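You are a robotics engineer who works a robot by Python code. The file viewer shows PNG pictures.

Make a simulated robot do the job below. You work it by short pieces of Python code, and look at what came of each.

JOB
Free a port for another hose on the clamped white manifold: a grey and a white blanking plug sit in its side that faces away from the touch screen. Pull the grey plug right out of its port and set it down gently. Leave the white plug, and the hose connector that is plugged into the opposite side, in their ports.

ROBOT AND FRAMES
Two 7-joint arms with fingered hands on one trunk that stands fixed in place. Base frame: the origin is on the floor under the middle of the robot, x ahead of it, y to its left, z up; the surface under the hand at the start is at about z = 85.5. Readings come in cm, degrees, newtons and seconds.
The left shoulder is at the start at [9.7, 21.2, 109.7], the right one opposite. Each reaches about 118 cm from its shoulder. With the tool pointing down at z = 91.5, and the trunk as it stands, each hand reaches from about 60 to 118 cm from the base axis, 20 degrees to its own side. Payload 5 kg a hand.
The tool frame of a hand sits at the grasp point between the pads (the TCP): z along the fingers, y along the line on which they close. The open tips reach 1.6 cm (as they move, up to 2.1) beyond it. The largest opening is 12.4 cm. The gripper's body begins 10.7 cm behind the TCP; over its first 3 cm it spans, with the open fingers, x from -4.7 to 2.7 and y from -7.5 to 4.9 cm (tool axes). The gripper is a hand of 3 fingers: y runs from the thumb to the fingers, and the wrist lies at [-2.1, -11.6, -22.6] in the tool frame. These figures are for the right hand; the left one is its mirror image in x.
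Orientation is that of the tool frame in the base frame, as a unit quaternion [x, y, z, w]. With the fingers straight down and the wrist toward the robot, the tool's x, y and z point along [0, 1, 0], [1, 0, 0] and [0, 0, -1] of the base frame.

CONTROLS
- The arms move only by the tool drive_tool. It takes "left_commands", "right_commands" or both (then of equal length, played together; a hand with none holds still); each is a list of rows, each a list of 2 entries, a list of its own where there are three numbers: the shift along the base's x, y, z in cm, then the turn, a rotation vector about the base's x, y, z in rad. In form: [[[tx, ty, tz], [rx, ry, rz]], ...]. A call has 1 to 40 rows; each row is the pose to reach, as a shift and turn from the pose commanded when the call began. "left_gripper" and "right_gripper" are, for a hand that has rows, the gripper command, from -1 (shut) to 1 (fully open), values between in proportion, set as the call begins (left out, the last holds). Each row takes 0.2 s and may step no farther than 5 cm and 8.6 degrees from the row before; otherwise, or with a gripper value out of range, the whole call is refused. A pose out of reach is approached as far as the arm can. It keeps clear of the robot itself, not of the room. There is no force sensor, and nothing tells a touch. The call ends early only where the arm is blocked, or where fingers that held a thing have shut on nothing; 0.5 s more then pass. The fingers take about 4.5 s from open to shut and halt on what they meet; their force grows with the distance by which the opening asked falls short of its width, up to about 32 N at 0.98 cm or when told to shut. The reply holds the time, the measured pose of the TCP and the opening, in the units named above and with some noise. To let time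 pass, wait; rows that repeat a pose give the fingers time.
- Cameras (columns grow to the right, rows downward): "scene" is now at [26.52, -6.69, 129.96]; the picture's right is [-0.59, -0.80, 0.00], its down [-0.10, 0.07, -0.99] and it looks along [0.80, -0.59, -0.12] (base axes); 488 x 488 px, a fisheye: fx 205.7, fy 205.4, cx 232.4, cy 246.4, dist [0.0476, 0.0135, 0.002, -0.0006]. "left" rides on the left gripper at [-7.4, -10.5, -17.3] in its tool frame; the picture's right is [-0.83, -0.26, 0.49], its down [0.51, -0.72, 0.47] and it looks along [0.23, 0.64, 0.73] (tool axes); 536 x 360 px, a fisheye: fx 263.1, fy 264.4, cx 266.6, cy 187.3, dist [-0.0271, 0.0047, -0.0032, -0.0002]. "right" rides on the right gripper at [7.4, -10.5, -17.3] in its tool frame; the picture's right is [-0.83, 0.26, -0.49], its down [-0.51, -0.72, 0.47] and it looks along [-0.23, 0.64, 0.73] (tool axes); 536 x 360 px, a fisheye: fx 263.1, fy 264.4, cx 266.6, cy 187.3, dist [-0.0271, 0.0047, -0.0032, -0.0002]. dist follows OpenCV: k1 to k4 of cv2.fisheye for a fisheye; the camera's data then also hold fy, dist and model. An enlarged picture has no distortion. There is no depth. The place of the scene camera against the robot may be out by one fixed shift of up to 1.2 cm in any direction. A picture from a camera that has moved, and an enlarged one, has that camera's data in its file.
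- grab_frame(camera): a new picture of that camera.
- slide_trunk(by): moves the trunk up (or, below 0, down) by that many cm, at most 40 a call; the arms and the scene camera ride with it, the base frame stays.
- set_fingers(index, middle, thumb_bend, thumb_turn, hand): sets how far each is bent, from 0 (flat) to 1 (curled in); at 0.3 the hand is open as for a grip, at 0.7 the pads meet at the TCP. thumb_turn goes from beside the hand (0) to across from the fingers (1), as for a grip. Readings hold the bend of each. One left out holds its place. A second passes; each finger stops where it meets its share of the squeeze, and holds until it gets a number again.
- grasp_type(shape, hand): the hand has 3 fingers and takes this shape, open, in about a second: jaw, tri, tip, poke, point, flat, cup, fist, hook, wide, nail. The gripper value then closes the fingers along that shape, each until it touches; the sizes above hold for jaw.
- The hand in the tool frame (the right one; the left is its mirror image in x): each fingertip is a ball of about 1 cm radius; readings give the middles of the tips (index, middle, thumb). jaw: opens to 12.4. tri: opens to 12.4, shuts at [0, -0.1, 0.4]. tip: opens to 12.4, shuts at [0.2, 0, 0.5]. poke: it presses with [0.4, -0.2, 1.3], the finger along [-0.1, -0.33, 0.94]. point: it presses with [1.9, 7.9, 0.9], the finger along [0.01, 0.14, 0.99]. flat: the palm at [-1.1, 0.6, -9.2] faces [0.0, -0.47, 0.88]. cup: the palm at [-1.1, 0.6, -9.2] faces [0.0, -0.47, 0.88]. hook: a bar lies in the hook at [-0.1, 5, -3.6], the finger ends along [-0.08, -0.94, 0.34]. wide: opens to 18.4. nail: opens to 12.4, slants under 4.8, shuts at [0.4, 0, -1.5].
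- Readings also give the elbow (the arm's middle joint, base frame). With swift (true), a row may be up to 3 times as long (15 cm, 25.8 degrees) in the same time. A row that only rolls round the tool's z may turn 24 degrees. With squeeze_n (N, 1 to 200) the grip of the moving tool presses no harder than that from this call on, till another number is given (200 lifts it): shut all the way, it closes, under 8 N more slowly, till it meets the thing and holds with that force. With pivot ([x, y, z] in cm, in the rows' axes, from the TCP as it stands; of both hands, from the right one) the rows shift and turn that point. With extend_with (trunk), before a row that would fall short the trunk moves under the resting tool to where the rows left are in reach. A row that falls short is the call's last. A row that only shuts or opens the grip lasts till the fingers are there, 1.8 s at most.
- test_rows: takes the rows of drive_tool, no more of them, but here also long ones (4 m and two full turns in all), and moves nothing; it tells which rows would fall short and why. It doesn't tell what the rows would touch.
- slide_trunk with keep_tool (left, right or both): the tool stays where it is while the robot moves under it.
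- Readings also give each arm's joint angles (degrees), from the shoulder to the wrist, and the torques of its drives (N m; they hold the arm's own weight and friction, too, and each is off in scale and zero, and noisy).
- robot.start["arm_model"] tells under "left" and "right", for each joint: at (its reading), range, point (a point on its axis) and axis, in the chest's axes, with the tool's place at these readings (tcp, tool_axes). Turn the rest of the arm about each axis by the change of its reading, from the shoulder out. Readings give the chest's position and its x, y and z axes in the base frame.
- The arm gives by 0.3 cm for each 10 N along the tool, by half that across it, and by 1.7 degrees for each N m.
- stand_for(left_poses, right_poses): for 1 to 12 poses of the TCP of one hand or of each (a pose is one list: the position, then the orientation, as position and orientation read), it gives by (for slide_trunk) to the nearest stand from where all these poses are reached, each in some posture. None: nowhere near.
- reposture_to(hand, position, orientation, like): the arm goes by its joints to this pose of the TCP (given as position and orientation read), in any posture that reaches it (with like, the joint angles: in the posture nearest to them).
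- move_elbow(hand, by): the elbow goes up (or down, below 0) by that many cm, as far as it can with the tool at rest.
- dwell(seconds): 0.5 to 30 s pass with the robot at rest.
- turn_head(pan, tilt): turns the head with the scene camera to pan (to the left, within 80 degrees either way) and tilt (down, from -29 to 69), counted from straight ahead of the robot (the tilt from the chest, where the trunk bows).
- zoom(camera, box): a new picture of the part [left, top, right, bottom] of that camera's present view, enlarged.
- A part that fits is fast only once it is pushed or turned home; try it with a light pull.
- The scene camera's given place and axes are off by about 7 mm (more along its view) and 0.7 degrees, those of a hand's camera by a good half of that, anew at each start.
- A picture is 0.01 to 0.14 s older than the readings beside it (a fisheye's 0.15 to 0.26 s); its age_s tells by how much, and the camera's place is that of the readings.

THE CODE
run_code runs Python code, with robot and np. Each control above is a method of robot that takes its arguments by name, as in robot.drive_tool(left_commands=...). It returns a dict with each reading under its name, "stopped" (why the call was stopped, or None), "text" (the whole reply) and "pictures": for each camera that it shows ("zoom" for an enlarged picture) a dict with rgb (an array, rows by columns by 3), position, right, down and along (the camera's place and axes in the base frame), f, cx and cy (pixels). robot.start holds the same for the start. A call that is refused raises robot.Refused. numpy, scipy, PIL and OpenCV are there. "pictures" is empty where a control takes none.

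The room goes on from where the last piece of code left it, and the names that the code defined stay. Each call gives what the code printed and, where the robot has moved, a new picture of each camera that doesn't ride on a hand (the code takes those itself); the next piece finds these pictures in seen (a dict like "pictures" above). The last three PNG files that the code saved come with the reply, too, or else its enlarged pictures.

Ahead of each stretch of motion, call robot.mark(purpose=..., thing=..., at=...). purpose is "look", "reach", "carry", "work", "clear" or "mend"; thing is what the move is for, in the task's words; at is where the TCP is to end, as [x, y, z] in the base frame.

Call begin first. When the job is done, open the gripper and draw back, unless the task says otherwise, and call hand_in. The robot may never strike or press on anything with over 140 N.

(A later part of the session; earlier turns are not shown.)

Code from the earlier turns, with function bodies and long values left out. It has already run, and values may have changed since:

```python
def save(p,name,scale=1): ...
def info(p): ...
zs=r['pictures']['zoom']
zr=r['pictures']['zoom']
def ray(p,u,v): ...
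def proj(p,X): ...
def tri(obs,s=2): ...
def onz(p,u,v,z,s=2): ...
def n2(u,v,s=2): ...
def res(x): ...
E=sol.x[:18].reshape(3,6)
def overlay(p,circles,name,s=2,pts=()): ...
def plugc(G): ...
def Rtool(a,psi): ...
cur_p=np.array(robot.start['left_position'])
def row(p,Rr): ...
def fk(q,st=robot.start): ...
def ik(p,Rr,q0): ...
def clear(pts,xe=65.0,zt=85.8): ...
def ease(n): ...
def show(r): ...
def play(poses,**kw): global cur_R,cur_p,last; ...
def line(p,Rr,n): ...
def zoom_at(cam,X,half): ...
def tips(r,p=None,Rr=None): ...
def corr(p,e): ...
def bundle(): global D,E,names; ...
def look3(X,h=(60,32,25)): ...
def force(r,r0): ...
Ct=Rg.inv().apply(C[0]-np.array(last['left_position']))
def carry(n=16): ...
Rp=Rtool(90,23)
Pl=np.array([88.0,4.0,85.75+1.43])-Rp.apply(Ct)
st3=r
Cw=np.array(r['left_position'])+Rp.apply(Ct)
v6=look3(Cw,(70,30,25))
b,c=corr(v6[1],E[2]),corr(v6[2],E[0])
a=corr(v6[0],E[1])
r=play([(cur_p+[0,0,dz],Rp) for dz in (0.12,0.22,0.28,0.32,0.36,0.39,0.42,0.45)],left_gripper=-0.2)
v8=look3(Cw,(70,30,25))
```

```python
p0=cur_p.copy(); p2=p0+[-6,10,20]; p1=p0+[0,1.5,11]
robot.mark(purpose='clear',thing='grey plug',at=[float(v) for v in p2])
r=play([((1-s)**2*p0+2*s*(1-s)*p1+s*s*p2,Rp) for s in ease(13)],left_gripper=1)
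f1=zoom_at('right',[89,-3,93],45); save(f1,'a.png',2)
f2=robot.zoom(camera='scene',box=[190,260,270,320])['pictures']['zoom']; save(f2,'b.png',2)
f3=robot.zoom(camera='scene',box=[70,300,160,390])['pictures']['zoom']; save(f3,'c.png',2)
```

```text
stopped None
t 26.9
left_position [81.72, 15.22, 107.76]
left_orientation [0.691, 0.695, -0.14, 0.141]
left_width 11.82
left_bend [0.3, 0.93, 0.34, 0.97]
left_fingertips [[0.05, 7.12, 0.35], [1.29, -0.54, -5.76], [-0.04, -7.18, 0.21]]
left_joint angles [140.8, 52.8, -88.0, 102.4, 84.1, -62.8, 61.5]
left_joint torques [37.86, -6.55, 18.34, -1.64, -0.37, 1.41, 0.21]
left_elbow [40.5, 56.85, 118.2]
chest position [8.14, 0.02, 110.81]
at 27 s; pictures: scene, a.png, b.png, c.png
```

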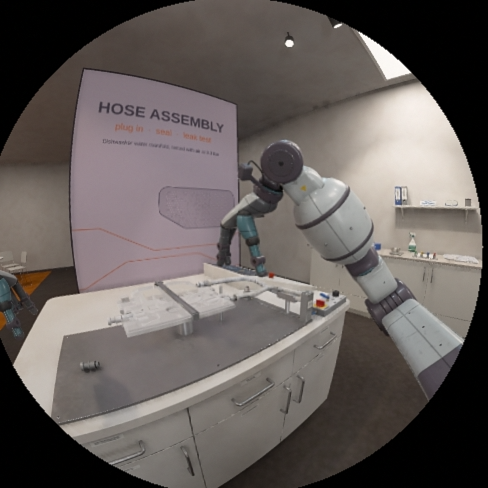

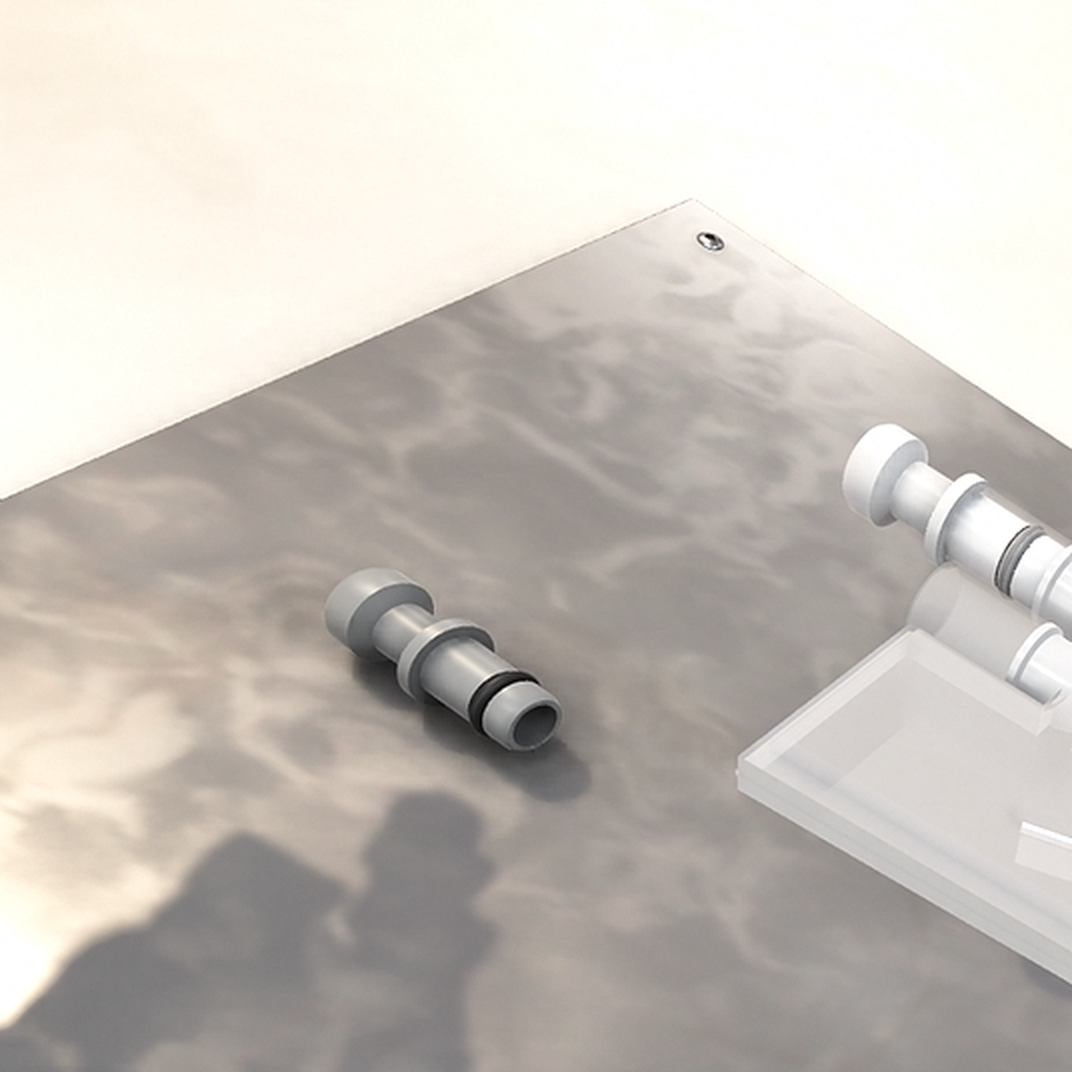

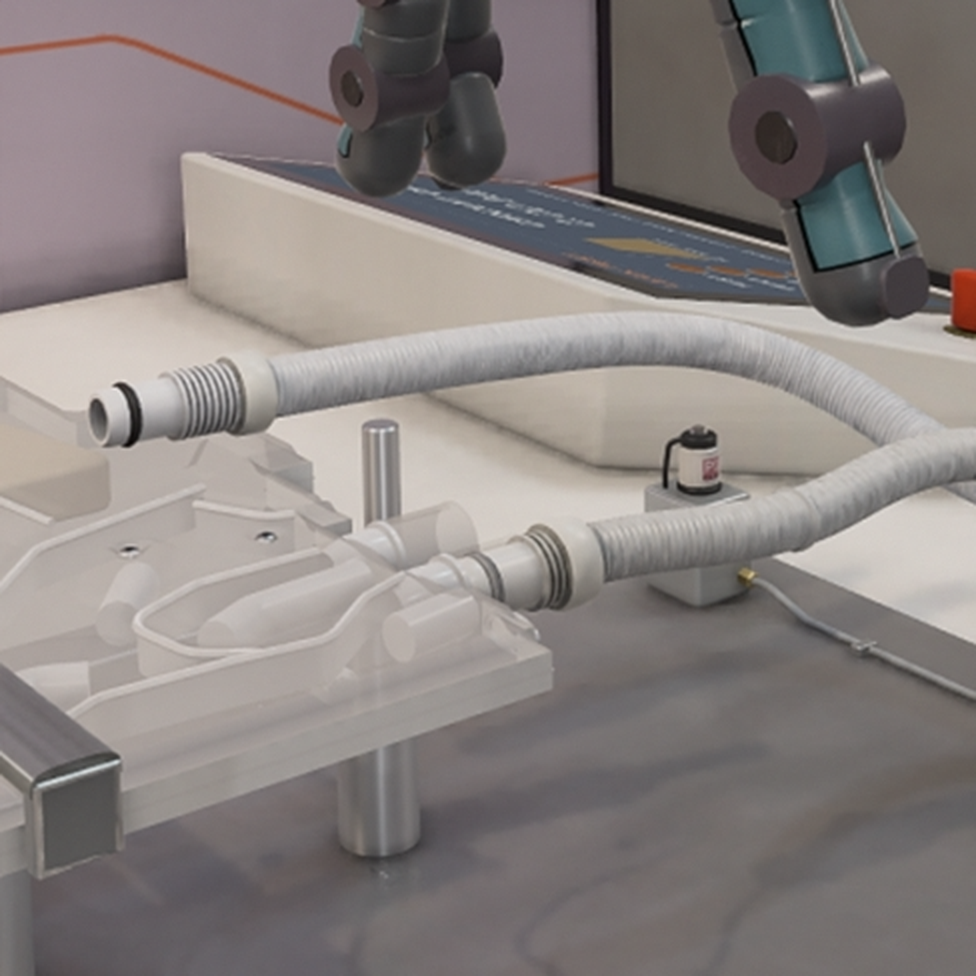

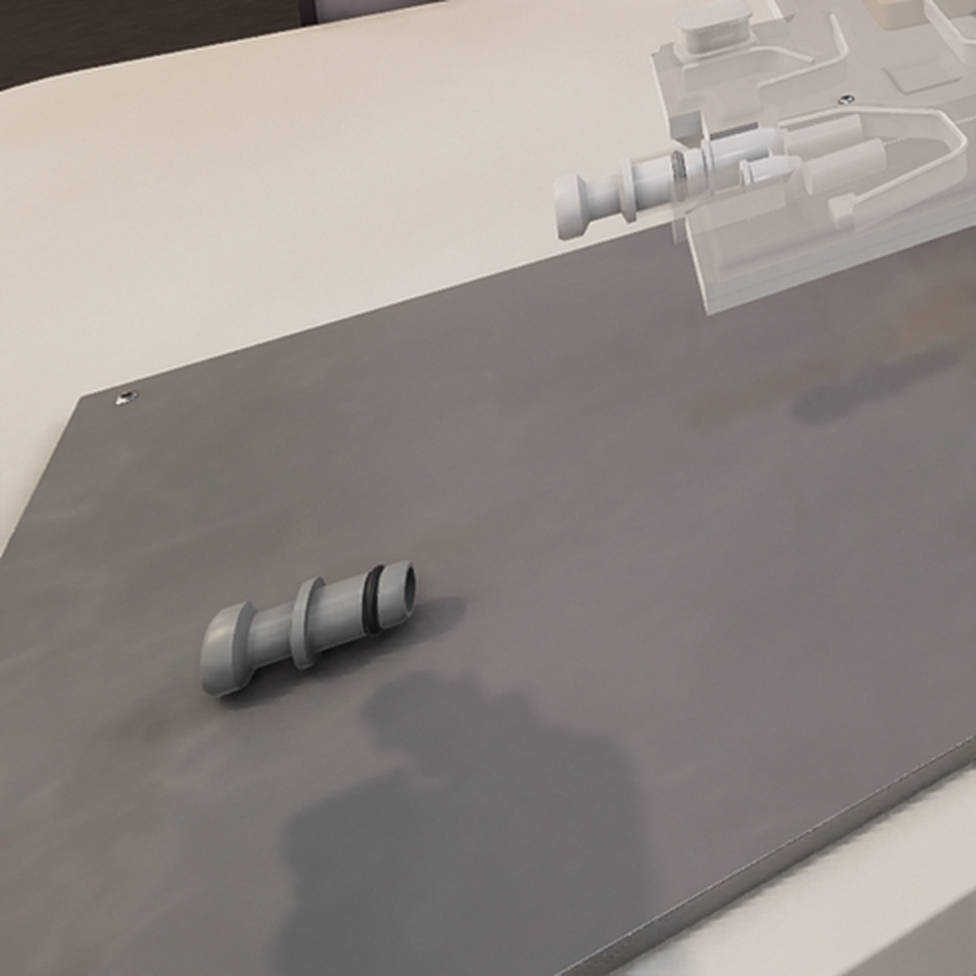

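```python
print('grey end at release',tri([(corr(v8[1],E[2]),808,733),(corr(v8[2],E[0]),772,367)])[0],'now',tri([(corr(f1,E[2]),536,723),(corr(f3,E[0]),410,590)])[0])
print('white start',tri([(corr(zr,E[2]),436,436),(corr(zs,E[0]),331,441)])[0],'now',tri([(corr(f1,E[2]),885,474),(corr(f3,E[0]),570,206)])[0])
```

```text
grey end at release [87.83  0.42 87.14] now [87.74  0.42 87.26]
white start [93.98 -5.87 98.46] now [93.85 -5.98 98.48]
at 27 s; pictures: none, as the robot has not moved
```

Request:
hand_in()

```text
Handed in.
```

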